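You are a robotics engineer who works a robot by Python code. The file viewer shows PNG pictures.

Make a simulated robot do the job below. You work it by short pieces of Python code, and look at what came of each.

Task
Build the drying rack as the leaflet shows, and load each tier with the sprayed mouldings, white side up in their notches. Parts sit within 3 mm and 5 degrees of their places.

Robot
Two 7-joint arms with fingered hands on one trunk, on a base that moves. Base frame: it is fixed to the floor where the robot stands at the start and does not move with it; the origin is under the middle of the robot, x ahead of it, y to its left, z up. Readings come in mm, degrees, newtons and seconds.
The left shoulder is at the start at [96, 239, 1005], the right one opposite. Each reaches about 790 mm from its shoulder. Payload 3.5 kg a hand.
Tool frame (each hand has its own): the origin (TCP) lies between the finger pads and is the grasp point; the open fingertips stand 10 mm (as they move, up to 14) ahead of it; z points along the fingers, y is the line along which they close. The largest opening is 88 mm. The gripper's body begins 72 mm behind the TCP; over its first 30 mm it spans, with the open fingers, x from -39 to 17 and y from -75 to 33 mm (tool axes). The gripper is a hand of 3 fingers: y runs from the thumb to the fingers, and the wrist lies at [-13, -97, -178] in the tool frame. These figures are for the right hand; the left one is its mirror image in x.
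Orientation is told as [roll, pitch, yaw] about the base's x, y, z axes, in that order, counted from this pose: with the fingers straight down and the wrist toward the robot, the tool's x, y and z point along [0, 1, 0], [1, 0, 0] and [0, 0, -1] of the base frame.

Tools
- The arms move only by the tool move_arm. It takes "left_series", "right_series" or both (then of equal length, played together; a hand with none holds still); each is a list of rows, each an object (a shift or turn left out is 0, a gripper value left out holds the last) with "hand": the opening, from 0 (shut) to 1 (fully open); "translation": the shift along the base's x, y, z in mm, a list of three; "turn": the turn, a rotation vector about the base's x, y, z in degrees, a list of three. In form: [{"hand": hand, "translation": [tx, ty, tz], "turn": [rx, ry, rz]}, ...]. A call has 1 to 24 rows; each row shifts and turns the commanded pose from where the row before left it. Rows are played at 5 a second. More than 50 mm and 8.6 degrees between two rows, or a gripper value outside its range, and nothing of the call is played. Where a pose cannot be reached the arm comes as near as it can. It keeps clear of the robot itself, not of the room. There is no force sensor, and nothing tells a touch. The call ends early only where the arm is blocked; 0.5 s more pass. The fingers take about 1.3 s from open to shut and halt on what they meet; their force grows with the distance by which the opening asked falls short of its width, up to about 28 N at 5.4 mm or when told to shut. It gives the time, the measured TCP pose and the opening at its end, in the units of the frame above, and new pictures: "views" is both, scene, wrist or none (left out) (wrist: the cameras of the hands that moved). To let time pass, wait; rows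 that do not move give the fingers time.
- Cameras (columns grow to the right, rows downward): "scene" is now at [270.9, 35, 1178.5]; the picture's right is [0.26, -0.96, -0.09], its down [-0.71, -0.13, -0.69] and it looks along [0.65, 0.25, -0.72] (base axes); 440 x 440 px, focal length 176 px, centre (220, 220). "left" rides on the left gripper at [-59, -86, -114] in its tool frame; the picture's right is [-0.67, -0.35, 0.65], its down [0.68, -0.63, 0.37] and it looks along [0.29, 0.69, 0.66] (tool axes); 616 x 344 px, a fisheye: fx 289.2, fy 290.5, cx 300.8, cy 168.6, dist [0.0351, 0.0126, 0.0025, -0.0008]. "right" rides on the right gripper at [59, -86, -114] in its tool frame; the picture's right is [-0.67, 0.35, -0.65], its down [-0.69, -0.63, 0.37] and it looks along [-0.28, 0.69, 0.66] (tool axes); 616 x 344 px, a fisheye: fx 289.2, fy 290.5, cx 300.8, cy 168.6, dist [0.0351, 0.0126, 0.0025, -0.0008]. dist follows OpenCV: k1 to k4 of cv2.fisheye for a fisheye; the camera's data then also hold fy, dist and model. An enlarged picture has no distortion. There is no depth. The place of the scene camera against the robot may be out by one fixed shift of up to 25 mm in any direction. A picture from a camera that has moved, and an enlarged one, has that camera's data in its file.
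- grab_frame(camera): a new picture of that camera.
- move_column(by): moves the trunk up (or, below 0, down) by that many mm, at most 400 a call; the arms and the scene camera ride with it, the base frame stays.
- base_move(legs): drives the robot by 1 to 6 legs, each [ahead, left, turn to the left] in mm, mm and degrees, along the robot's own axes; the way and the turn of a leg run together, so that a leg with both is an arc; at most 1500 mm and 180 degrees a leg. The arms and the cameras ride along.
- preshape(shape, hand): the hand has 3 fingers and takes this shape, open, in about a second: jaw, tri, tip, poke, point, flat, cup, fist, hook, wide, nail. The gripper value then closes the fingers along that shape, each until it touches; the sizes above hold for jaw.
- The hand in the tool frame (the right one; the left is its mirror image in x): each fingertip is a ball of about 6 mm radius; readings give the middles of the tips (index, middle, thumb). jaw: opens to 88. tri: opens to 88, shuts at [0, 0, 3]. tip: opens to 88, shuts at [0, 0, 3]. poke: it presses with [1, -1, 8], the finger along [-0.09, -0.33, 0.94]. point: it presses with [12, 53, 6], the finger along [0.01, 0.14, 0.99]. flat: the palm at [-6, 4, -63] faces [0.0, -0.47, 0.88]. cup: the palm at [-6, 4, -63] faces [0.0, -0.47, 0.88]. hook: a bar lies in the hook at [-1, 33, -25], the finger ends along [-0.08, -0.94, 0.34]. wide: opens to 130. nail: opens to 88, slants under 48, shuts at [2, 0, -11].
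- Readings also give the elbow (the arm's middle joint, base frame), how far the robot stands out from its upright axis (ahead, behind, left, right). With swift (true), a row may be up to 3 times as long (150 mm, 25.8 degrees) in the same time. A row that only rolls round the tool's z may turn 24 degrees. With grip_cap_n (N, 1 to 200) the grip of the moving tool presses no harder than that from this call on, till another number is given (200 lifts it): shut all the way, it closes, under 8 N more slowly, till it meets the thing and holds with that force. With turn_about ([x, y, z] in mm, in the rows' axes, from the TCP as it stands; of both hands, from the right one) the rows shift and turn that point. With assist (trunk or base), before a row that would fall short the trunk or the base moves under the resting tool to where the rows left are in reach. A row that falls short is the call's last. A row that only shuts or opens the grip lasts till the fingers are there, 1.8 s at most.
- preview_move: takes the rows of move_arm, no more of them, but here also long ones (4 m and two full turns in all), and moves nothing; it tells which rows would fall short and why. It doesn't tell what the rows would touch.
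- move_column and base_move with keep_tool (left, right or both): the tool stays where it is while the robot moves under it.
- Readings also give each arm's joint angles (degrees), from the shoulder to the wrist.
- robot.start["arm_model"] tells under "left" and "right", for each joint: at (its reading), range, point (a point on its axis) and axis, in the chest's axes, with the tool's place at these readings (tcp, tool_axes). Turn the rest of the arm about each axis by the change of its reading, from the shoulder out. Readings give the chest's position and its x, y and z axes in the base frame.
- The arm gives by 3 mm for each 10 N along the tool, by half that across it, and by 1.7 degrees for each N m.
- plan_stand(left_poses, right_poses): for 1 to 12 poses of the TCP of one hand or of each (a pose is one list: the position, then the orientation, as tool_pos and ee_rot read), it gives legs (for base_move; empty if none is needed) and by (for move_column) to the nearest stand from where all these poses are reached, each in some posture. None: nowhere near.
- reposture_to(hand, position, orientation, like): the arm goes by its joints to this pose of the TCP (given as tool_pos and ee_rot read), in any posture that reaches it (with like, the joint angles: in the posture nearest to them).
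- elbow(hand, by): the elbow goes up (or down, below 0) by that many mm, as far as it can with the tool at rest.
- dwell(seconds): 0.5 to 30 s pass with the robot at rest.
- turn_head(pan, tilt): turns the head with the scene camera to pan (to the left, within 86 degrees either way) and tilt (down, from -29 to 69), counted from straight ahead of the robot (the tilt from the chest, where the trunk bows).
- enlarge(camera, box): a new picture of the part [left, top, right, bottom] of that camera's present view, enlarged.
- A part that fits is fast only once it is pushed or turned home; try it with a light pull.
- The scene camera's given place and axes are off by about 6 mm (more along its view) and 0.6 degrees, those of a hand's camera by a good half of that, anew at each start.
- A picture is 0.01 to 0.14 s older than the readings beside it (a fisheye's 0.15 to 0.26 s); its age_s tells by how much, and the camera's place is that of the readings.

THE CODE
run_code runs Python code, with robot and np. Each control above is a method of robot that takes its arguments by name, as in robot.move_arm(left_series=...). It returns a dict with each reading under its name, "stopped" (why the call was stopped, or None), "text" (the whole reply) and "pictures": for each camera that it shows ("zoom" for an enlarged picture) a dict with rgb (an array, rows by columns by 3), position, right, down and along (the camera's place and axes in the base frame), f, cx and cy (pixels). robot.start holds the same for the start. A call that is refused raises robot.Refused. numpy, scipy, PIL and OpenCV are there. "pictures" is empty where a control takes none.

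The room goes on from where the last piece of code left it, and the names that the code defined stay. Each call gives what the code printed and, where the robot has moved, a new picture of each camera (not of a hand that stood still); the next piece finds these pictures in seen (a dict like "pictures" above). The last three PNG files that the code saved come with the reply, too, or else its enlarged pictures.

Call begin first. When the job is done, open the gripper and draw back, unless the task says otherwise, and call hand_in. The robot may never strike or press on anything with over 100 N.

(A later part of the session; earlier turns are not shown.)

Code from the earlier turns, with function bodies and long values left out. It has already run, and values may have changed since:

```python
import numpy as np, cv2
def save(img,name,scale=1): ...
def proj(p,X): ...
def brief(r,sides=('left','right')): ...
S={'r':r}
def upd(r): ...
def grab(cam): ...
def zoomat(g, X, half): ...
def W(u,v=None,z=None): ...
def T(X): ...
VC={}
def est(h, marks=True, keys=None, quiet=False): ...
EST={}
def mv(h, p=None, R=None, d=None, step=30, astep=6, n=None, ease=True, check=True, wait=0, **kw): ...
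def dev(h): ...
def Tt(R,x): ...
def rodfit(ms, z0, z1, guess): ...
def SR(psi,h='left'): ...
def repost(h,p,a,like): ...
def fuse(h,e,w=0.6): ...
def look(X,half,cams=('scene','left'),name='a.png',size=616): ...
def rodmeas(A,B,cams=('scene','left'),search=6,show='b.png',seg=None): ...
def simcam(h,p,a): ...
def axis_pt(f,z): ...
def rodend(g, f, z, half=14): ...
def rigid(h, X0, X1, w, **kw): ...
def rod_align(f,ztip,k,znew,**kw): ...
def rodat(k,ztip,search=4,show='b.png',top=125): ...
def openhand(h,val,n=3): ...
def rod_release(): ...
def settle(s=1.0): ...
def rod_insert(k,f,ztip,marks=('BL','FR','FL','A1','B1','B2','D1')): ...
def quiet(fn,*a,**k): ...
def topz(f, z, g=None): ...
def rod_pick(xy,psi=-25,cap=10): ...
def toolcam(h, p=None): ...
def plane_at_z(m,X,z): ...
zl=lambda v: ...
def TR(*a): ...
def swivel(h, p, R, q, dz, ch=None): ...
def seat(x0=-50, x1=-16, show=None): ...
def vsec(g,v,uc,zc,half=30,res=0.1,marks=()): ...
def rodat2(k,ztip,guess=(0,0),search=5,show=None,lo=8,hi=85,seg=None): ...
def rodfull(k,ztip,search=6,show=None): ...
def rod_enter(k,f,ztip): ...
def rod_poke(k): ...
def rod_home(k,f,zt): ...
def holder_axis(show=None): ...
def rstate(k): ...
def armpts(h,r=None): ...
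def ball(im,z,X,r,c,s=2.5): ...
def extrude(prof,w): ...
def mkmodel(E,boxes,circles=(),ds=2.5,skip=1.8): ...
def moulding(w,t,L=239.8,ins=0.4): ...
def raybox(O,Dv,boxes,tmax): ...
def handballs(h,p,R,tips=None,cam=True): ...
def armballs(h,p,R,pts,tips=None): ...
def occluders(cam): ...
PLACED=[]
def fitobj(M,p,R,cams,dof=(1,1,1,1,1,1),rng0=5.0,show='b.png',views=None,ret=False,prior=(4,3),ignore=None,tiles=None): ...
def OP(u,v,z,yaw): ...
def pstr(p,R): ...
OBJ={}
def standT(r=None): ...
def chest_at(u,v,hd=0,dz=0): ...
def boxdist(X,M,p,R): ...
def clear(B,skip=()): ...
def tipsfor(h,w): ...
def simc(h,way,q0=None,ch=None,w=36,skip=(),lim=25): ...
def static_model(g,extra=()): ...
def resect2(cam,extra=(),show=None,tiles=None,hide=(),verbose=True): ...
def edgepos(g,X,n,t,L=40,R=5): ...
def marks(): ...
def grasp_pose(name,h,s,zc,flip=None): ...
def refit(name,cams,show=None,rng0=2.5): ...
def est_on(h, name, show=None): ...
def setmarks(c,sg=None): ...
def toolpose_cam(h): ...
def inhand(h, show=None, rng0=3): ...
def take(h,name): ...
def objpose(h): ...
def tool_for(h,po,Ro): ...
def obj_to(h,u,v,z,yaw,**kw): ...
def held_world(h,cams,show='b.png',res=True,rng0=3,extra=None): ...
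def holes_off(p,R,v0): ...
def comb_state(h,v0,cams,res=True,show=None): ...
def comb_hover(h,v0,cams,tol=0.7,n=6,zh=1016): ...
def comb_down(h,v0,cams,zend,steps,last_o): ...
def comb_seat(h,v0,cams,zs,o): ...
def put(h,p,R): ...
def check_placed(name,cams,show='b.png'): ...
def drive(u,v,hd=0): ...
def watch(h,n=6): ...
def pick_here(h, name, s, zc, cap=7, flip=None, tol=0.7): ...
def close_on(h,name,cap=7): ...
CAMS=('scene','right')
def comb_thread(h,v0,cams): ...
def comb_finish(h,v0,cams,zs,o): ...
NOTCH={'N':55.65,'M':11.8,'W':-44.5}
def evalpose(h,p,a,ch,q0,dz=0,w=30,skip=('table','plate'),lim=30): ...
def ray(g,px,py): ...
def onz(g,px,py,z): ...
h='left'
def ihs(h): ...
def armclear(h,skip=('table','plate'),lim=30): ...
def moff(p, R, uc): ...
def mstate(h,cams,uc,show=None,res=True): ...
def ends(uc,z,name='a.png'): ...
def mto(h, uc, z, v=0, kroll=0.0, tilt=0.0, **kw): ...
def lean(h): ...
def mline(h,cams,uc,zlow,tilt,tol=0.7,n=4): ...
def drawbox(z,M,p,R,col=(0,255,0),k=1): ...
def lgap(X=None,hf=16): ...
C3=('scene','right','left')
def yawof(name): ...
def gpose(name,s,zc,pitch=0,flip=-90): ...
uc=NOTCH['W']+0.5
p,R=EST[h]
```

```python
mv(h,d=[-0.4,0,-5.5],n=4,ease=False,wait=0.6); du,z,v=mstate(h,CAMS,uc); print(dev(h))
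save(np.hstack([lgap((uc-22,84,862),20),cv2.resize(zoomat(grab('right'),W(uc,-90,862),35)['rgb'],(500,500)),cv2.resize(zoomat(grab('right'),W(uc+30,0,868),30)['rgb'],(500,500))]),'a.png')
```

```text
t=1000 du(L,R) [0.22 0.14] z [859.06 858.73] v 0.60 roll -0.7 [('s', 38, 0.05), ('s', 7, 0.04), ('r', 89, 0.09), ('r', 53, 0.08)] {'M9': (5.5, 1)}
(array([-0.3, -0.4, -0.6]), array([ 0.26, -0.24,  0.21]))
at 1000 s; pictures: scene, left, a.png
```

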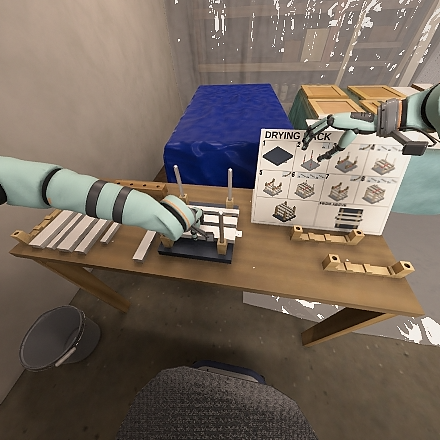

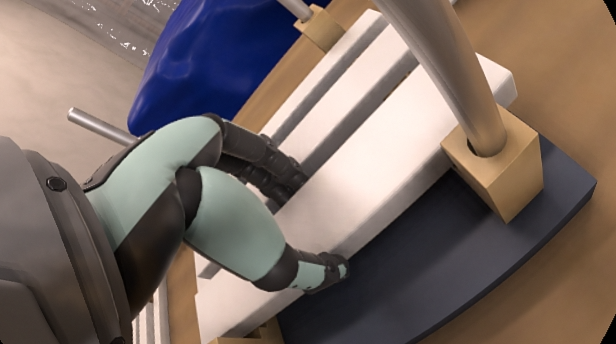

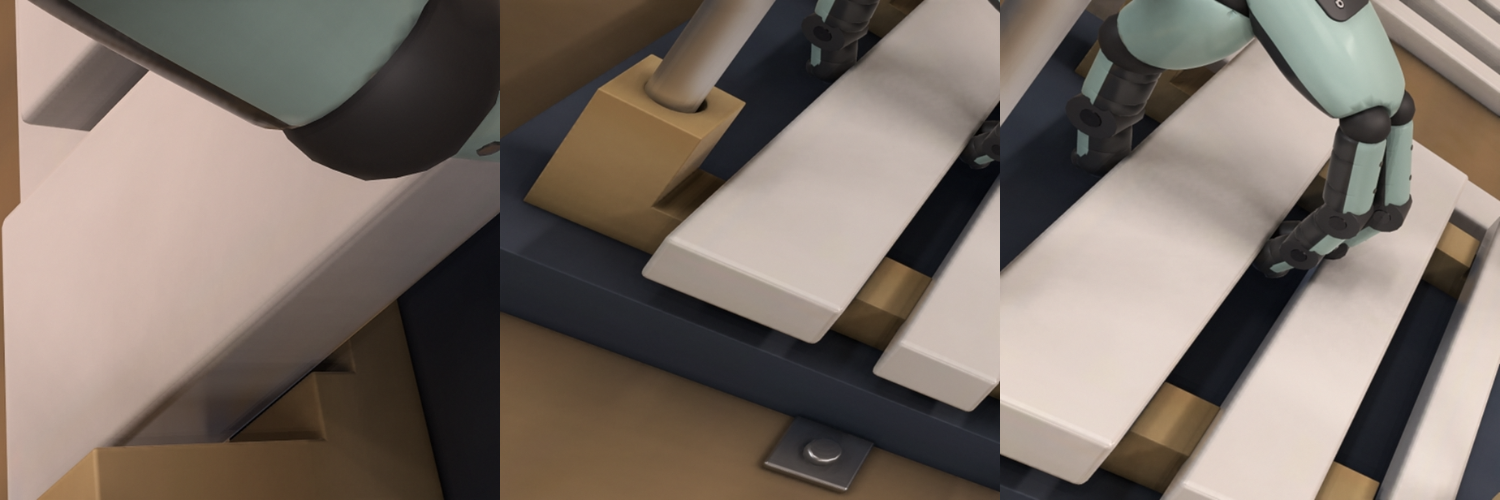

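```python
mv(h,d=[-0.5,-0.5,-0.5],n=1,wait=0.5)
upd(robot.move_arm(left_series=[{'hand':0.54}])); settle(0.7); print(S['r']['left_fingertips'],S['r']['left_gripper_width'],dev(h))
name=put(h,*OP(uc,0,855.5,90))
mv(h,d=[0,0,14],step=3,ease=False,wait=0.5); print(dev(h))
mv(h,d=[0,0,25],step=8); mv(h,(-44,0,1075),(0,),step=25); mv(h,(0,0,1075),(0,),step=25,wait=0.6); EST[h]=est(h,marks=False,quiet=True)
def survey(names,cams=C3,show=None,store=True):
    PLACED[:]=list(OBJ.values())
    for c in cams: resect2(c,verbose=False)
    for n in names:
        M,p,R=OBJ[n]; PLACED[:]=[o for k,o in OBJ.items() if k!=n]
        p2,R2=fitobj(M,p,R,cams,rng0=3,show='b.png' if n==show else None); print(n,pstr(p2,R2),[(i[0],i[1],i[2]) for i in S['fit'][0]])
        if store: OBJ[n]=(M,p2,R2)
survey(('A','B','M8','M9','M6'),show='M6',store=False)
```

```text
[[-5.8, 28.8, 3.7], [9.9, 30.4, 3.5], [-0.1, -29.9, 2.7]] 48.2 (array([-0. , -0.6, -0.7]), array([ 0.26, -0.24,  0.21]))
(array([-0.1,  0.9, -1.3]), array([ 0.26, -0.24,  0.21]))
A p=[  0.6  -84.25 843.96] roll 0.29 pitch 0.00 yaw -0.02 [('s', 91, 0.13), ('s', 92, 0.16), ('r', 111, 0.07), ('r', 141, 0.16), ('l', 60, 0.19), ('l', 76, 0.18)]
B p=[  0.61  84.62 843.92] roll 0.24 pitch -0.07 yaw -0.07 [('s', 171, 0.14), ('s', 184, 0.15), ('r', 103, 0.14), ('r', 148, 0.14), ('l', 95, 0.1)]
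M8 p=[ 57.86  -0.69 854.78] roll -1.27 pitch 0.12 yaw 89.93 [('s', 104, 0.14), ('s', 120, 0.1), ('r', 151, 0.19), ('r', 141, 0.14), ('l', 102, 0.19), ('l', 68, 0.19)]
M9 p=[ 11.82   1.59 855.25] roll 0.29 pitch -0.31 yaw 90.10 [('s', 95, 0.16), ('s', 123, 0.13), ('r', 74, 0.06), ('r', 51, 0.04), ('l', 103, 0.17), ('l', 99, 0.13)]
M6 p=[-44.15   0.21 855.24] roll -0.45 pitch -0.38 yaw 90.27 [('s', 90, 0.11), ('s', 110, 0.15), ('r', 146, 0.27), ('r', 108, 0.29), ('l', 41, 0.14), ('l', 43, 0.09)]
at 1009 s; pictures: scene, left, b.png
```

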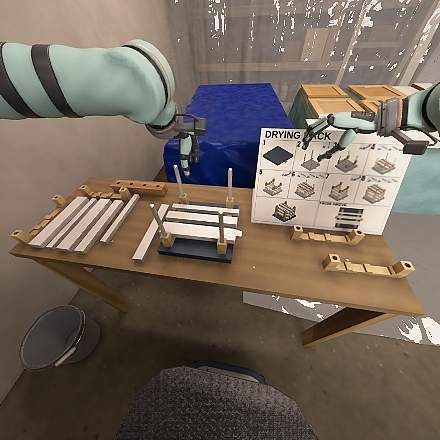

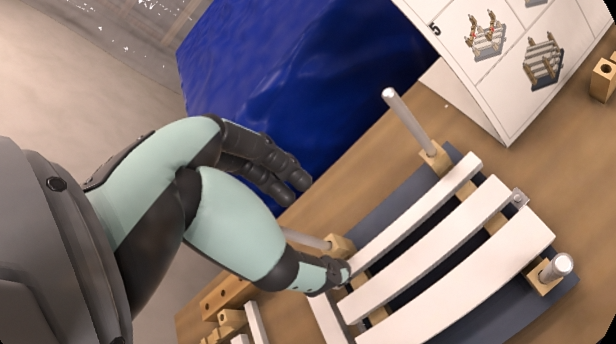

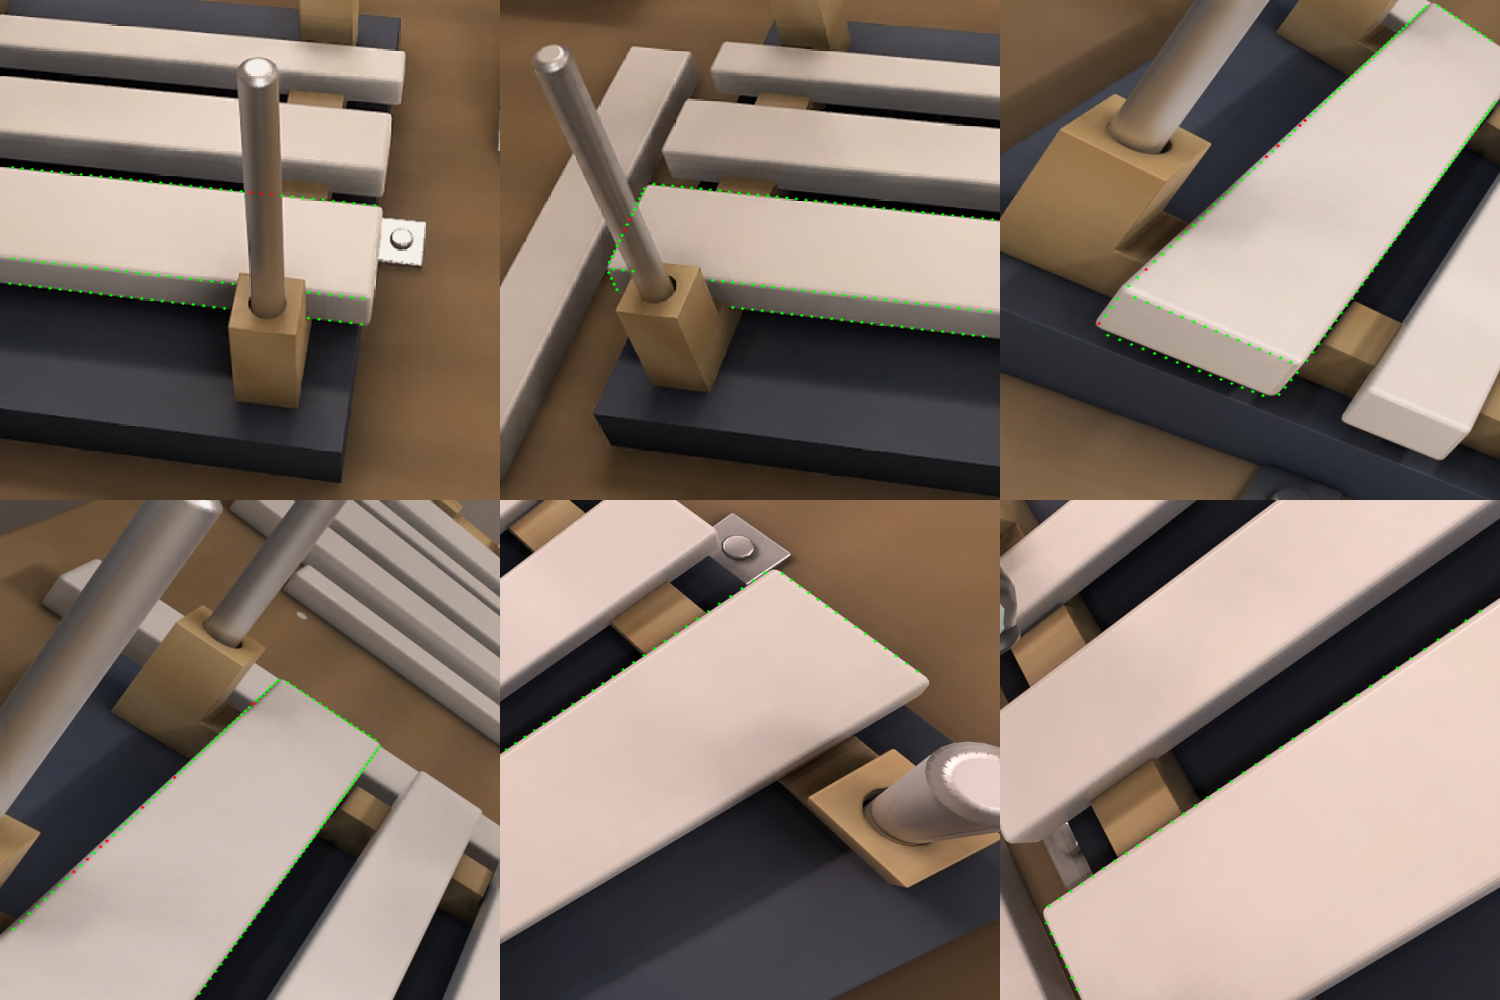

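```python
OBJ['M8']=(OBJ['M8'][0],)+OP(57.85,-0.6,854.8,89.9); OBJ['M9']=(OBJ['M9'][0],)+OP(11.8,1.5,855.3,90); OBJ['M6']=(OBJ['M6'][0],)+OP(-44.15,0.2,855.2,90.2)
upd(robot.move_arm(left_series=[{'hand':0.03}],grip_cap_n=7)); settle(0.5); print(S['r']['left_fingertips'])
simc(h,[((92,0,1000),(0,)),((92,0,868),(0,))],w=2,skip=('table',),lim=30)
```

```text
[[-4.9, 7.1, 3.5], [9.7, 6.8, 3.3], [-0.1, -7.6, 3.1]]
[  92.   -0. 1000.] (0,) [102.  51. -87.  83.  91. -72.  82.] err 0.0 m 59 elb [-204.  217. 1211.] {}
[ 92.  -0. 868.] (0,) [ 90.  45. -91.  79.  73. -60.  87.] err 0.0 m 55 elb [-194.  207. 1141.] {'M8': (4.1, 24), 'plate': (14.1, 22), 'FL': (25.5, 51)}
at 1012 s; pictures: scene, left
```

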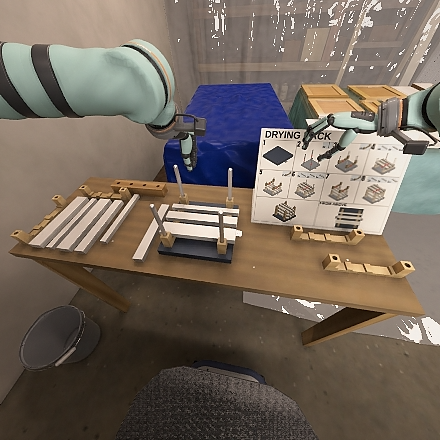

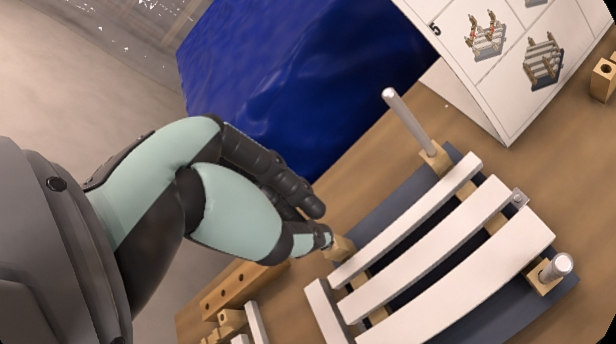

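```python
mv(h,(95,0,1000),(0,),step=25); mv(h,(95,0,895),step=20); mv(h,(95,0,869),step=8,wait=0.6); fuse(h,est(h,marks=False),0.5); print(armclear(h,skip=('table',)))
def mpos(n,cams=CAMS):
    M,p,R=OBJ[n]; PLACED[:]=list(OBJ.values())
    for c in cams: resect2(c,verbose=False)
    PLACED[:]=[o for k,o in OBJ.items() if k!=n]
    p2,R2=fitobj(M,p,R,cams,dof=(1,1,0,0,0,1),rng0=2.5,show=None); return p2,R2
u0=T(mpos('M8')[0])[0]; print('start',u0)
mv(h,(89,0,869),n=3,ease=False,wait=0.5)
for i in range(8):
    p,R=mpos('M8'); du,z,v=moff(p,R,NOTCH['N']); print(T(EST[h][0]).round(1),du.round(2),round(v,2),dev(h)[0])
    if T(p)[0]<u0-1.0: break
    mv(h,d=[-1.0,0,0],n=1,wait=0.5)
save(cv2.resize(zoomat(grab('right'),W(60,-20,868),60)['rgb'],(500,500)),'a.png')
```

```text
est left cam [ 93.87  -1.61 868.83] read [ 93.52  -0.62 869.64] drot [0.12 0.06 0.07]
{'FL': (27.4, 51), 'plate': (15.2, 0), 'M8': (6.6, 24)}
start 57.655727922779256
[ 89.  -0. 869.] [1.91 2.11] -0.62 [ 0.3 -1.   1. ]
[ 88.  -0. 869.] [1.91 2.09] -0.65 [-1.3 -1.6  0.9]
[ 87.  -0. 869.] [1.95 2.1 ] -0.62 [-1.4 -1.8 -0.4]
[ 86.  -0. 869.] [1.89 2.1 ] -0.58 [ 2.  -1.8 -0.9]
[ 85.  -0. 869.] [1.9  2.12] -0.58 [ 0.3 -1.5 -1. ]
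[ 84.  -0. 869.] [1.69 1.92] -0.56 [-0.4  0.4  0.4]
[ 83.  -0. 869.] [0.16 0.3 ] -0.51 [-1.2 -1.  -0.2]
at 1025 s; pictures: scene, left, a.png
```

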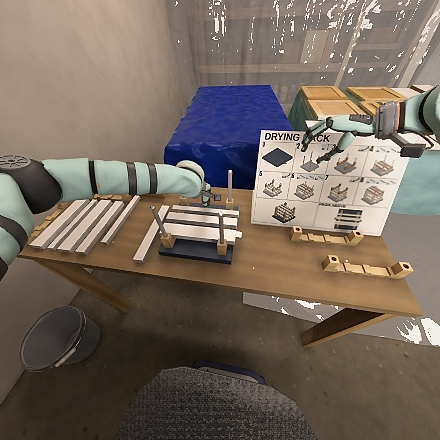

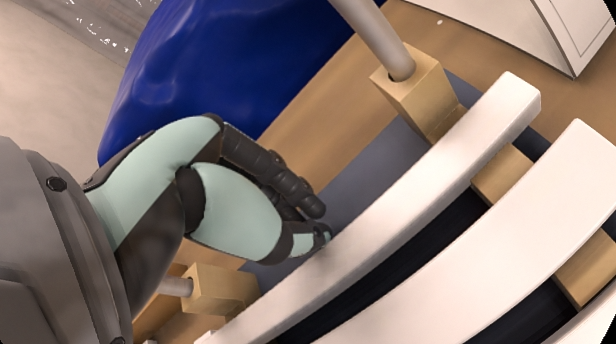

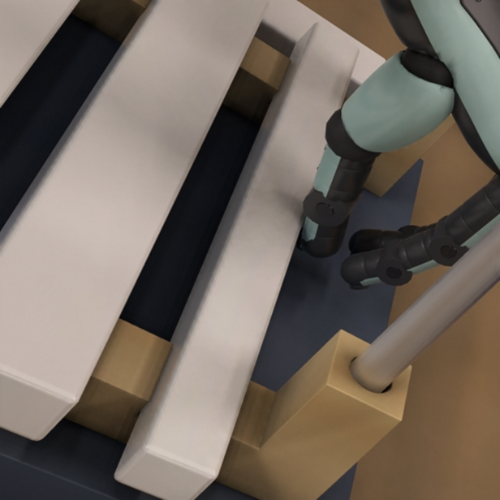

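```python
mv(h,d=[7,0,3],n=2); mv(h,d=[0,0,30],step=10); mv(h,(60,0,1075),step=25); mv(h,(0,0,1075),step=25,wait=0.6)
upd(robot.move_arm(left_series=[{'hand':0.37}],grip_cap_n=200)); settle(0.5); EST[h]=est(h,marks=False,quiet=True)
survey(('A','B','M8','M9','M6'),store=False)
OBJ['M8']=(OBJ['M8'][0],)+OP(55.9,-0.5,854.8,90)
for st in ((-553,-135),(-553,-250),(-520,-200),(-520,-300)):
    print('stand',st); ch=chest_at(*st)
    for v0 in (-84.9,84.9):
        for z in (1045,905.4): print('  ',v0,z,evalpose(h,(-5,v0,z),(-90,),ch,[80,45,-60,100,110,-90,0],w=26,lim=40,skip=('table','plate','A','B')))
save(np.zeros((8,8,3),np.uint8),'a.png')
```

```text
A p=[  0.65 -84.32 844.05] roll 0.19 pitch -0.01 yaw -0.00 [('s', 92, 0.12), ('s', 92, 0.14), ('r', 110, 0.09), ('r', 137, 0.12), ('l', 60, 0.14), ('l', 76, 0.14)]
B p=[  0.59  84.61 843.97] roll 0.32 pitch -0.07 yaw -0.08 [('s', 172, 0.13), ('s', 184, 0.17), ('r', 103, 0.14), ('r', 147, 0.16), ('l', 77, 0.1)]
M8 p=[ 55.99  -0.69 854.69] roll 0.02 pitch -0.24 yaw 90.08 [('s', 104, 0.15), ('s', 120, 0.16), ('r', 148, 0.08), ('r', 142, 0.06), ('l', 101, 0.05), ('l', 89, 0.05)]
M9 p=[ 11.97   1.65 855.05] roll 0.16 pitch -0.28 yaw 90.14 [('s', 95, 0.15), ('s', 124, 0.18), ('r', 77, 0.13), ('r', 53, 0.07), ('l', 103, 0.16), ('l', 98, 0.07)]
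M6 p=[-44.16   0.31 855.25] roll -0.31 pitch -0.31 yaw 90.19 [('s', 89, 0.1), ('s', 110, 0.09), ('r', 131, 0.19), ('r', 102, 0.15), ('l', 41, 0.13), ('l', 44, 0.02)]
stand (-553, -135)
   -84.9 1045 q [ 87.  43. -51.  76. 135. -94. -12.] e 0.0 m 29 elb [-194.  200. 1143.] {}
   -84.9 905.4 q [ 72.  38. -51.  76. 120. -83. -23.] e 0.0 m 43 elb [-208.  200. 1059.] {'FL': (18.8, 49), 'M9': (22.3, 11), 'M6': (24.6, 0)}
   84.9 1045 q [  80.   63.  -49.   76.  149. -104.  -25.] e 0.0 m 14 elb [-248.  292. 1150.] {}
   84.9 905.4 q [ 64.  57. -47.  76. 136. -91. -39.] e 0.0 m 28 elb [-258.  291. 1076.] {'M9': (22.3, 11), 'M6': (24.9, 0)}
stand (-553, -250)
   -84.9 1045 q [  82.   57.  -49.   78.  144. -100.  -20.] e 0.0 m 19 elb [-230.  154. 1146.] {}
   -84.9 905.4 q [ 66.  52. -48.  78. 130. -88. -33.] e 0.0 m 33 elb [-242.  154. 1069.] {'FL': (24.2, 49), 'M9': (22.3, 11), 'M6': (24.6, 0)}
   84.9 1045 q [  78.   69.  -48.   63.  160. -117.  -35.] e 0.0 m 4 elb [-272.  202. 1159.] {}
   84.9 905.4 q [  62.   64.  -46.   63.  146. -101.  -51.] e 0.0 m 17 elb [-279.  202. 1089.] {'M9': (22.3, 11), 'M6': (24.9, 0)}
stand (-520, -200)
   -84.9 1045 q [ 81.  56. -49.  89. 139. -93. -12.] e 0.0 m 25 elb [-194.  200. 1142.] {}
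   -84.9 905.4 q [ 66.  51. -50.  89. 124. -82. -23.] e 0.0 m 40 elb [-209.  200. 1062.] {'FL': (19.7, 49), 'M9': (22.3, 11), 'M6': (24.6, 0)}
   84.9 1045 q [  74.   73.  -46.   81.  155. -106.  -29.] e 0.0 m 8 elb [-258.  268. 1155.] {}
   84.9 905.4 q [ 58.  67. -45.  81. 141. -91. -44.] e 0.0 m 22 elb [-266.  268. 1087.] {'M9': (22.3, 11), 'M6': (24.9, 0)}
stand (-520, -300)
   -84.9 1045 q [ 76.  68. -47.  87. 149. -99. -22.] e 0.0 m 15 elb [-235.  148. 1150.] {}
   -84.9 905.4 q [ 60.  62. -47.  87. 134. -86. -35.] e 0.0 m 30 elb [-245.  148. 1077.] {'FL': (28.2, 49), 'M9': (22.3, 11), 'M6': (24.6, 0)}
   84.9 1045 q [  71.   76.  -44.   66.  164. -121.  -36.] e 0.0 m 0 elb [-272.  179. 1159.] {}
   84.9 905.4 q [  57.   71.  -45.   66.  151. -103.  -55.] e 0.0 m 12 elb [-279.  180. 1098.] {'M9': (22.3, 11), 'M6': (24.9, 0)}
at 1032 s; pictures: scene, left, a.png
```

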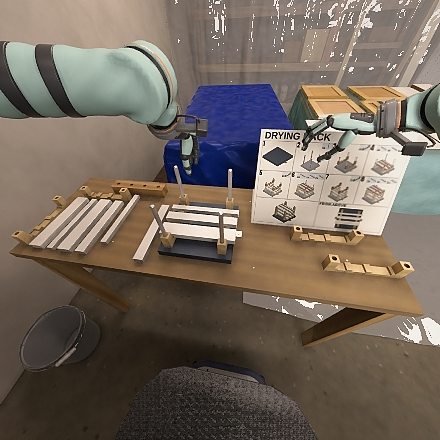

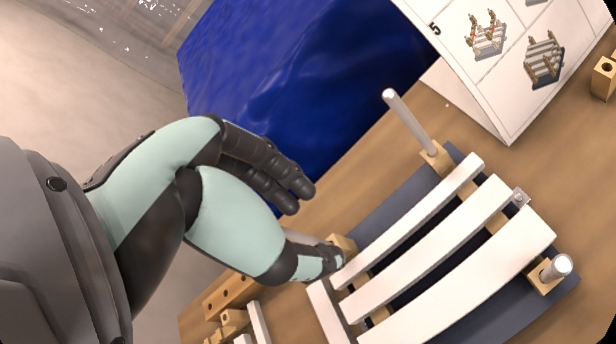

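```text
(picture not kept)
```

```python
mv(h,(-20,0,1080),(0,),step=20)
drive(-620,-500); upd(robot.turn_head(pan=0,tilt=45)); EST[h]=est(h,marks=False)
for c in ('left',): VC.pop(c,None)
for n in ('C','D'):
    p,R=refit(n,('left',),rng0=3); print(n,pstr(p,R),S['fit'][0],'was',pstr(*OBJ[n][1:]))
p,R=grasp_pose('C',h,-4,11.5); print(p)
simc(h,[(p+[0,0,120],(R,)),(p,(R,))],w=31)
mv(h,p+[0,0,120],R,wait=0.7); fuse(h,est(h,keys=marks()))
mv(h,p+[0,0,30],R,step=15,wait=0.7); fuse(h,est(h,keys=marks()))
p,R=pick_here(h,'C',-4,11.5); print(p,T(EST[h][0]))
look(p,50,cams=('scene','left','right'),size=500)
```

```text
stand [-625.6 -504.     0.1]
est left cam [ -88.35 -365.37 1078.97] read [ -89.07 -364.07 1079.94] drot [-0.02 -0.01 -0.1 ]
C p=[ -80.15 -481.05  819.9 ] roll 0.00 pitch 0.00 yaw 91.25 [('l', 240, 0.11), ('l', 177, 0.16)] was p=[ -81.61 -479.97  819.9 ] roll 0.00 pitch 0.00 yaw 91.28
D p=[  11.91 -397.96  819.9 ] roll 0.00 pitch 0.00 yaw 90.76 [('l', 116, 0.21), ('l', 201, 0.19)] was p=[  11.16 -396.91  819.9 ] roll 0.00 pitch 0.00 yaw 91.16
[ -81.518 -483.967  831.4  ]
[ -82. -484.  951.]  [107.  40. -94. 101.  85. -82. 118.] err 0.0 m 43 elb [-256. -211. 1217.] {}
[ -82. -484.  831.]  [ 94.  32. -99.  94.  68. -76. 123.] err 0.0 m 48 elb [-247. -226. 1138.] {'C': (2.5, 11), 'table': (1.5, 22)}
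resect left [ 0.18 -0.21 -0.52 -0.25  0.08  0.03] {'C1': 0.2, 'C2': 0.21, 'D2': 2.31}
est left cam [ -80.73 -484.01  951.71] read [ -81.45 -483.18  952.44] drot [ 0.12  0.32 -0.03]
resect left [ 1.66  0.44  0.99 -0.62  0.02  0.06] {'C1': 0.28, 'C2': 0.2, 'D2': 0.87}
est left cam [ -83.04 -484.36  861.42] read [ -83.46 -484.52  862.24] drot [0.09 0.6  0.34]
seen at p=[ -80.94 -479.64  819.9 ] roll 0.00 pitch 0.00 yaw 91.34 dz 0.60 [('l', 170, 0.07), ('l', 105, 0.12)]
[ -80.848 -483.635  831.4  ] [ -82.467 -484.217  861.849]
at 1043 s; pictures: scene, right, left, a.png
```

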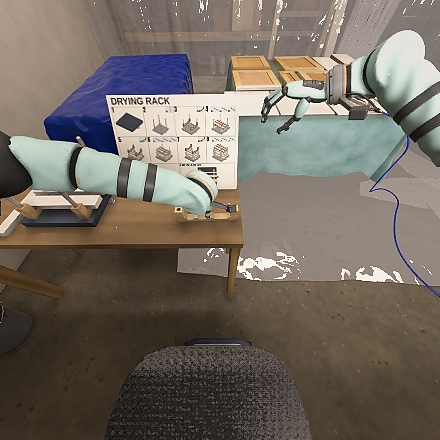

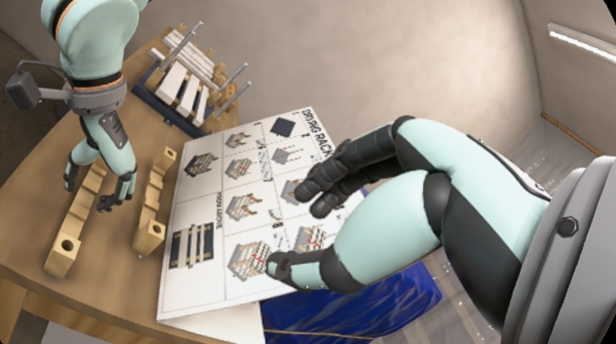

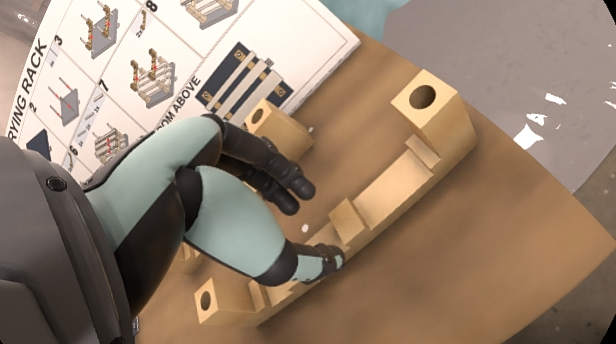

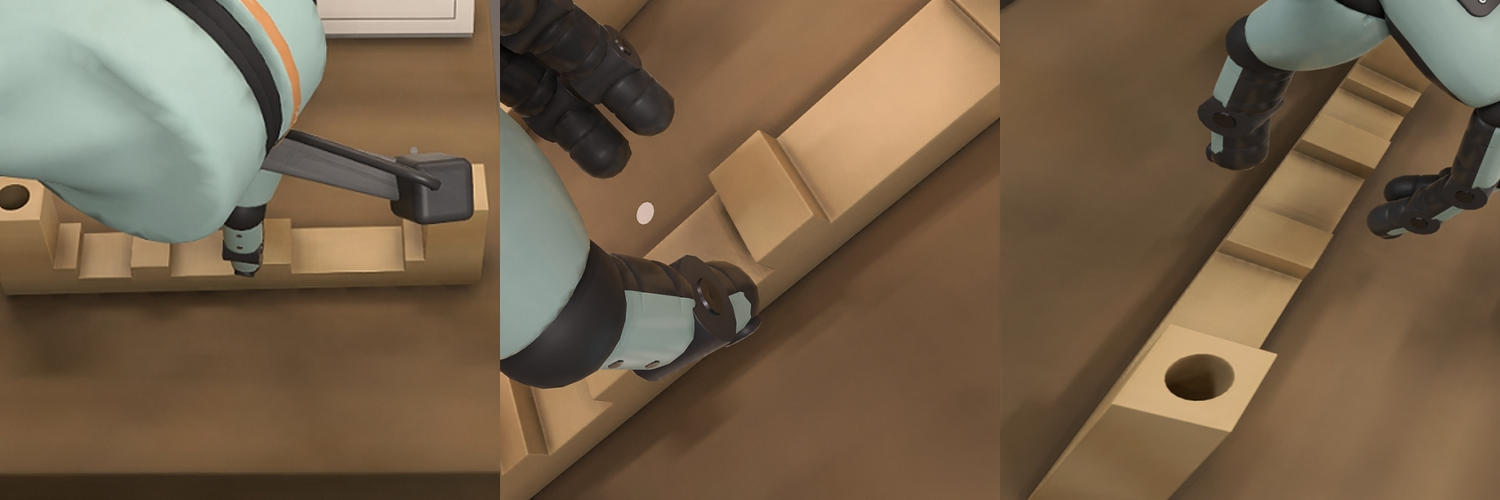

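```python
EST[h]=est(h,marks=False)
p,R=pick_here(h,'C',-4,11.5); print(p,T(EST[h][0]))
mv(h,p,R,step=6,wait=0.6); print(dev(h))
p,R=pick_here(h,'C',-4,11.5); print(p,T(EST[h][0]))
mv(h,p,R,n=1,wait=0.5)
close_on(h,'C',7)
mv(h,d=[0,0,10],step=3,wait=0.6); print(ihs(h))
mv(h,d=[0,0,50],step=8,wait=0.5); print(ihs(h))
mv(h,d=[0,0,1060-T(EST[h][0])[2]],step=15,wait=0.6); print(ihs(h))
inhand(h,show='b.png')
```

```text
est left cam [ -83.46 -485.54  860.85] read [ -83.46 -484.52  862.24] drot [-0.07  0.12 -0.02]
seen at p=[ -81.7  -480.47  819.9 ] roll 0.00 pitch 0.00 yaw 91.19 dz 0.53 [('l', 170, 0.07), ('l', 103, 0.12)]
[ -81.618 -484.47   831.4  ] [ -83.461 -485.028  861.863]
(array([0.1, 1.4, 0. ]), array([ 0.2 , -0.2 ,  0.22]))
seen at p=[ -81.42 -480.3   819.9 ] roll 0.00 pitch 0.00 yaw 90.98 dz 0.16 [('l', 185, 0.07), ('l', 89, 0.13)]
[ -81.356 -484.3    831.4  ] [ -81.618 -484.47   831.495]
closed 19.9 [[-5.1, 16.1, 2.5], [9.6, 16.7, 3.5], [0.3, -15.2, 2.2]]
((array([-0.19,  0.75, -0.18]), array([ 0.66,  0.19, -0.97])), [('l', 187, 0.11), ('l', 96, 0.12)])
t=1050.1 p [ 4.02  0.83 11.43] rpy(world) [-0.69 -0.01 92.04] [('l', 186, 0.12), ('l', 78, 0.12)] tips [[-5.1, 16.1, 2.5], [9.6, 16.7, 3.5], [0.3, -15.2, 2.2]]
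t=1052.4 p [ 4.04  0.84 11.38] rpy(world) [-0.67 -0.06 92.07] [('l', 184, 0.12), ('l', 77, 0.14)] tips [[-5.1, 16.1, 2.5], [9.6, 16.7, 3.5], [0.3, -15.2, 2.2]]
t=1056.0 p [ 3.49  0.76 12.07] rpy(world) [ 0.86  2.77 91.01] [('l', 157, 0.11), ('l', 105, 0.13)] tips [[-5.1, 16.1, 2.5], [9.1, 16.9, 4.1], [0.3, -15.2, 2.2]]
at 1056 s; pictures: scene, left, b.png
```

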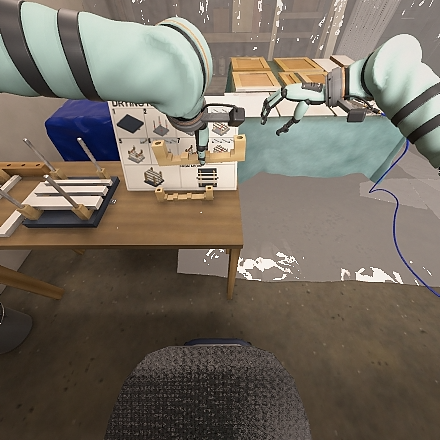

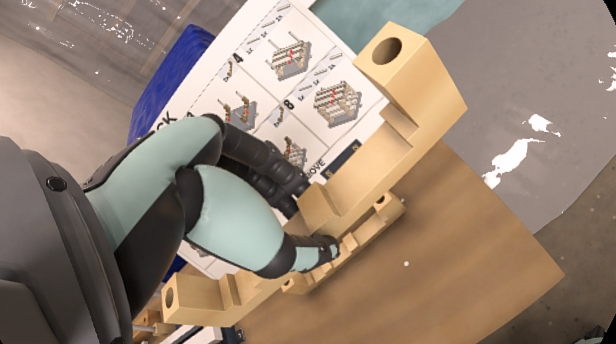

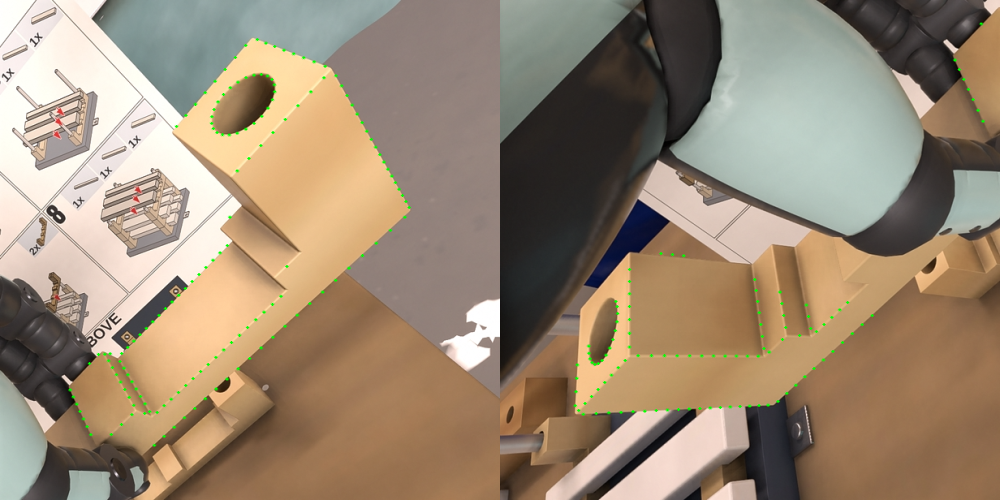

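```python
mv(h,d=[0,0,15],step=10)
drive(-553,-135); upd(robot.turn_head(pan=0,tilt=35)); print(ihs(h))
v0=-84.9
pts=np.array([[-100,v0,1016],[-100,v0,1066],[100,v0,1016],[100,v0,1066],[-100,v0,894],[100,v0,894]],float)
for p,a in (((70,-275,1090),(72,-28)),((-20,-290,1090),(70,-32)),((-20,-310,1090),(75,-35)),((-60,-250,1075),(68,-35)),((0,-320,1090),(80,-30))):
    g=simcam('right',p,a); print(p,a,T(g['position']).round(),proj(g,W(pts)).round().astype(int).tolist())
p,R=tool_for(h,*OP(0,v0,1050,0)); print(p)
simc(h,[((-10,-100,1075),(-45,)),(p,(R,)),(p-[0,0,156],(R,))],w=22,skip=('table','plate'),lim=40)
save(np.zeros((8,8,3),np.uint8),'a.png')
```

```text
stand [-553.4 -135.4    0.3]
t=1061.3 p [ 3.65  0.75 11.62] rpy(world) [ 0.14  1.97 92.5 ] [('l', 165, 0.15), ('l', 86, 0.1)] tips [[-5.1, 16.1, 2.5], [8.7, 16.0, 4.6], [-1.2, -16.5, 2.2]]
(70, -275, 1090) (72, -28) [ -28. -375. 1146.] [[93, 41], [121, 0], [236, 154], [266, 125], [46, 126], [177, 212]]
(-20, -290, 1090) (70, -32) [-123. -390. 1138.] [[149, 95], [179, 60], [272, 189], [299, 165], [94, 169], [215, 240]]
(-20, -310, 1090) (75, -35) [-114. -421. 1131.] [[159, 105], [188, 73], [273, 199], [299, 176], [105, 174], [218, 249]]
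(-60, -250, 1075) (68, -35) [-167. -349. 1116.] [[173, 126], [207, 88], [297, 216], [325, 192], [109, 205], [235, 268]]
(0, -320, 1090) (80, -30) [ -83. -435. 1142.] [[174, 90], [201, 60], [284, 187], [311, 165], [122, 155], [229, 235]]
[  -4.008  -84.007 1061.488]
[ -10. -100. 1075.] (-45,) [101.  53. -71.  97. 108. -71.  44.] err 0.0 m 46 elb [-209.  227. 1222.] {}
[  -4.  -84. 1061.]  [ 92.  46. -58.  78. 138. -88. -16.] err 0.0 m 25 elb [-194.  209. 1172.] {}
[ -4. -84. 905.]  [ 76.  41. -60.  78. 123. -75. -28.] err 0.0 m 40 elb [-202.  212. 1083.] {'M9': (22.3, 22), 'M6': (24.9, 0), 'FL': (30.2, 50), 'A': (33.7, 0)}
at 1061 s; pictures: scene, right, left, a.png
```

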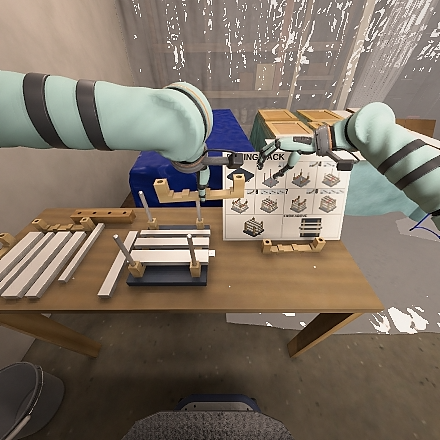

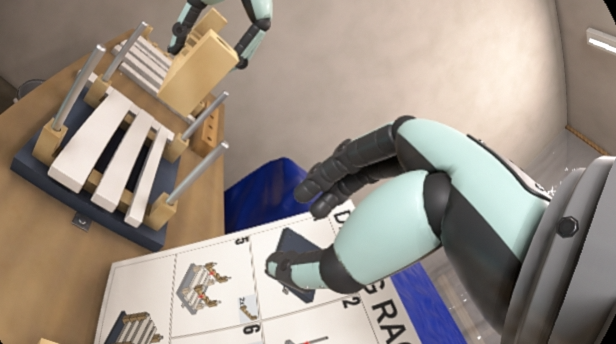

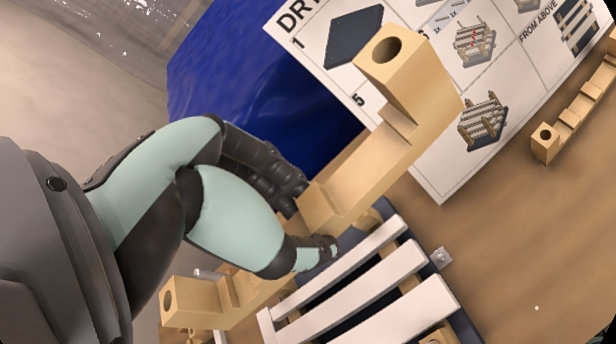

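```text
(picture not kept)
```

```python
mv(h,(-10,-100,1075),(-45,),step=15,astep=4); obj_to(h,0,v0,1045,0,step=12,astep=4,wait=0.5)
OBSR=((10,-290,1090),(70,-30)); mv('right',*OBSR,step=15,wait=0.6); print(ihs(h))
obj_to(h,0,v0,1026,0,step=6,astep=1.5,wait=0.6); print(ihs(h))
comb_state(h,v0,CAMS,res='v',show='b.png'); brief(S['r'],(h,))
```

```text
t=1070.8 p [ 3.42  0.34 11.61] rpy(world) [-0.45 -0.72  0.51] [('l', 182, 0.09), ('l', 103, 0.07)] tips [[-5.2, 16.0, 2.9], [9.4, 16.0, 2.9], [-0.9, -16.8, 3.1]]
t=1072.8 p [ 3.41  0.31 11.63] rpy(world) [ 0.02  0.03 -0.  ] [('l', 186, 0.09), ('l', 139, 0.09)] tips [[-5.2, 16.0, 2.9], [9.4, 16.0, 2.9], [-0.9, -16.8, 3.1]]
resect2 scene [-0.03  0.11  0.16  0.01  0.01 -0.02] [('s', 195, 0.17), ('s', 134, 0.13), ('s', 335, 0.15), ('s', 361, 0.13), ('s', 336, 0.16)]
resect2 right [ 0.03  1.17  2.35  0.01 -0.06  0.03] [('r', 167, 0.13), ('r', 350, 0.1), ('r', 174, 0.12), ('r', 335, 0.14), ('r', 286, 0.11)]
t=1073 front [  -0.39    2.   1027.69] back [  -0.39    1.93 1026.85] rpy [-0.05  0.27 -0.02] [0.14, 0.12, 0.16, 0.17]
t=1072.8 stopped=None base=[146.6, -57.1, 8.3] chest=[166.6, -55.9, 1141.8]
 left pos=[684.2, 70.7, 1037.6] rot=[1.0, -0.1, -83.7] w=19.5 q=[89.1, 45.4, -57.3, 78.2, 136.3, -87.9, -16.5] elbow=[455.0, 335.9, 1155.3]
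at 1073 s; pictures: scene, right, left, b.png
```

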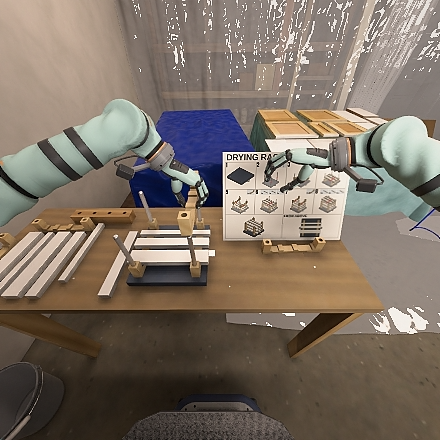

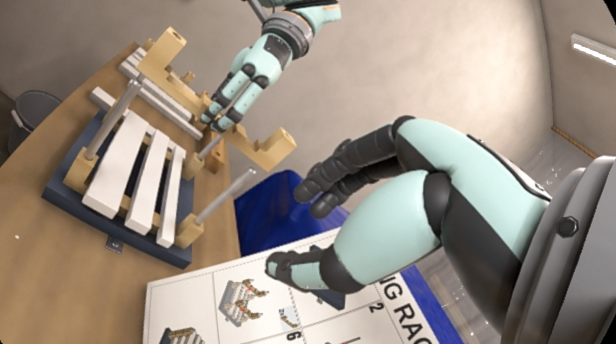

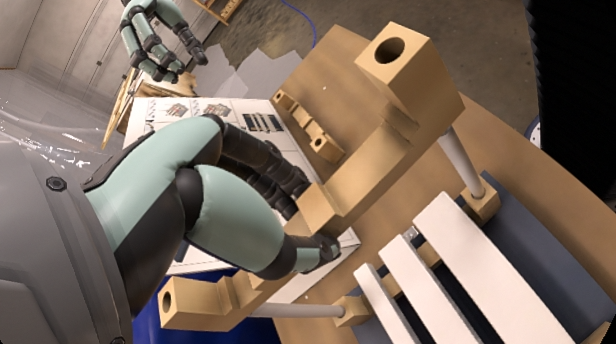

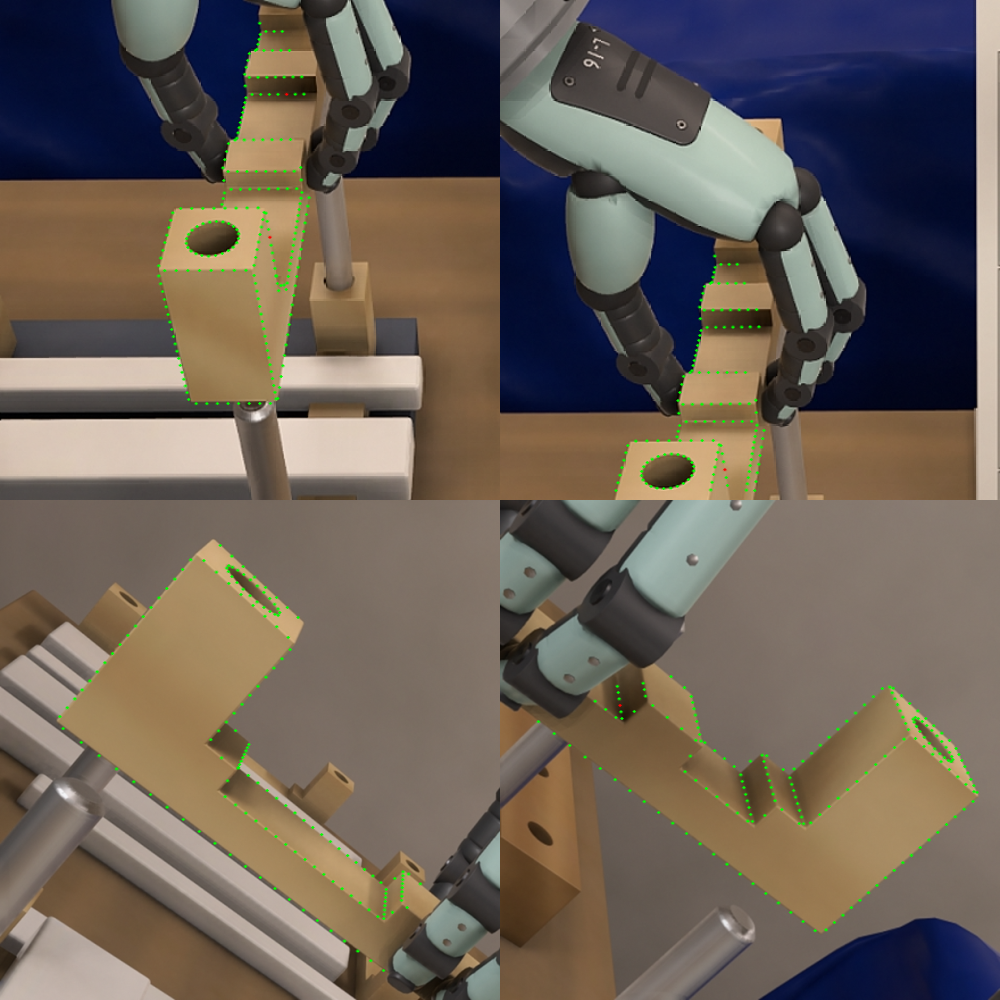

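```python
o=comb_thread(h,v0,CAMS); print(armclear(h))
look((0,v0,1015),110,cams=CAMS,size=500)
```

```text
t=1074 front [  -0.01   -0.52 1018.13] back [  -0.01   -0.54 1018.4 ] rpy [ 0.55 -0.09 -0.01] [0.15, 0.13, 0.15, 0.21]
t=1075 front [  -0.18    0.1  1016.82] back [  -0.19   -1.86 1015.31] rpy [-0.65  0.49 -0.64] [0.22, 0.26, 0.15, 0.17]
t=1077 front [   0.74    3.16 1015.76] back [   0.7    -0.36 1016.39] rpy [ 0.64 -0.21 -1.15] [0.12, 0.1, 0.07, 0.21]
t=1078 front [  -0.88   -2.55 1015.19] back [  -0.94    2.22 1015.57] rpy [-0.77 -0.12  1.55] [0.13, 0.12, 0.11, 0.23]
t=1079 front [   0.02   -0.33 1016.99] back [   0.02    0.46 1017.01] rpy [ 0.11 -0.01  0.26] [0.13, 0.1, 0.07, 0.21]
t=1080 front [   0.63    1.11 1012.64] back [   0.63    0.5  1012.23] rpy [ 0.78  0.13 -0.2 ] [0.12, 0.09, 0.07, 0.2]
t=1082 front [  -0.43    0.12 1009.04] back [  -0.43   -0.68 1008.79] rpy [ 0.79  0.08 -0.26] [0.12, 0.1, 0.09, 0.18]
t=1083 front [  -0.13    0.67 1005.51] back [  -0.13    0.71 1004.27] rpy [0.71 0.41 0.02] [0.13, 0.13, 0.09, 0.21]
{}
at 1083 s; pictures: scene, left, a.png
```

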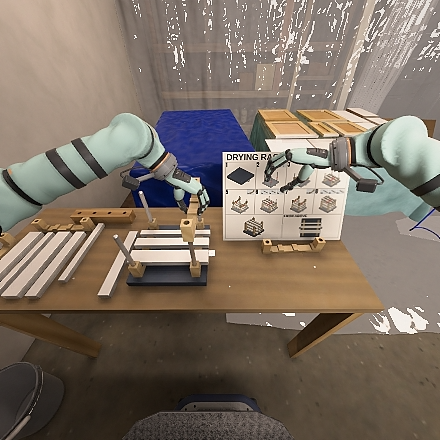

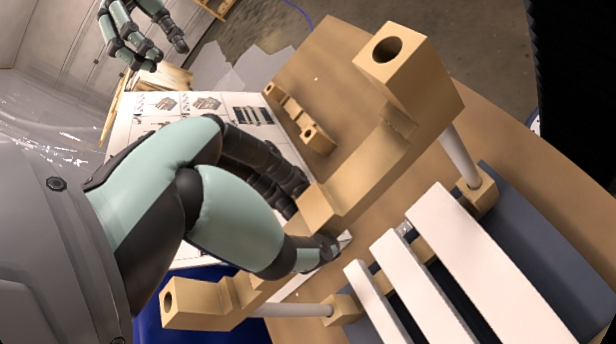

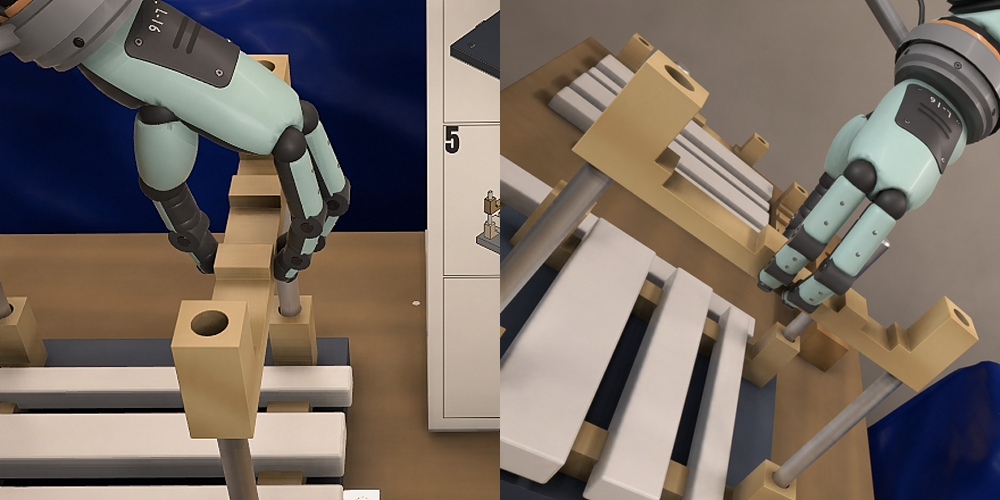

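```python
name=comb_finish(h,v0,CAMS,893.9,o); settle(0.6)
p,R=check_placed(name,CAMS); OBJ[name]=(OBJ[name][0],p,R)
```

```text
t=1085 front [  0.46  -0.5  996.01] back [  0.45  -0.82 997.45] rpy [ 0.12 -0.47 -0.1 ] [0.13, 0.13, 0.07, 0.19]
t=1087 front [  0.19  -0.51 981.32] back [  0.18  -0.72 982.01] rpy [ 0.4  -0.23 -0.07] [0.14, 0.13, 0.09, 0.18]
t=1089 front [ -0.04   0.71 957.63] back [ -0.04  -0.24 957.09] rpy [ 0.8   0.18 -0.31] [0.13, 0.14, 0.11, 0.18]
t=1091 front [  0.47   0.71 928.02] back [  0.47   0.56 927.65] rpy [ 0.8   0.12 -0.05] [0.14, 0.17, 0.12, 0.22]
t=1092 front [ -0.43   0.58 897.04] back [ -0.43   0.12 896.3 ] rpy [ 1.01  0.24 -0.15] [0.12, 0.12, 0.12, 0.21]
t=1094 front [ -0.12  -0.01 893.91] back [ -0.12  -0.68 894.1 ] rpy [ 0.08 -0.06 -0.22] [0.12, 0.15, 0.14, 0.16]
C p=[ -0.24 -85.16 894.11] roll 0.08 pitch -0.03 yaw -0.16 [('s', 292, 0.15), ('s', 285, 0.16), ('r', 198, 0.07), ('r', 222, 0.12)]
at 1099 s; pictures: scene, left, b.png
```

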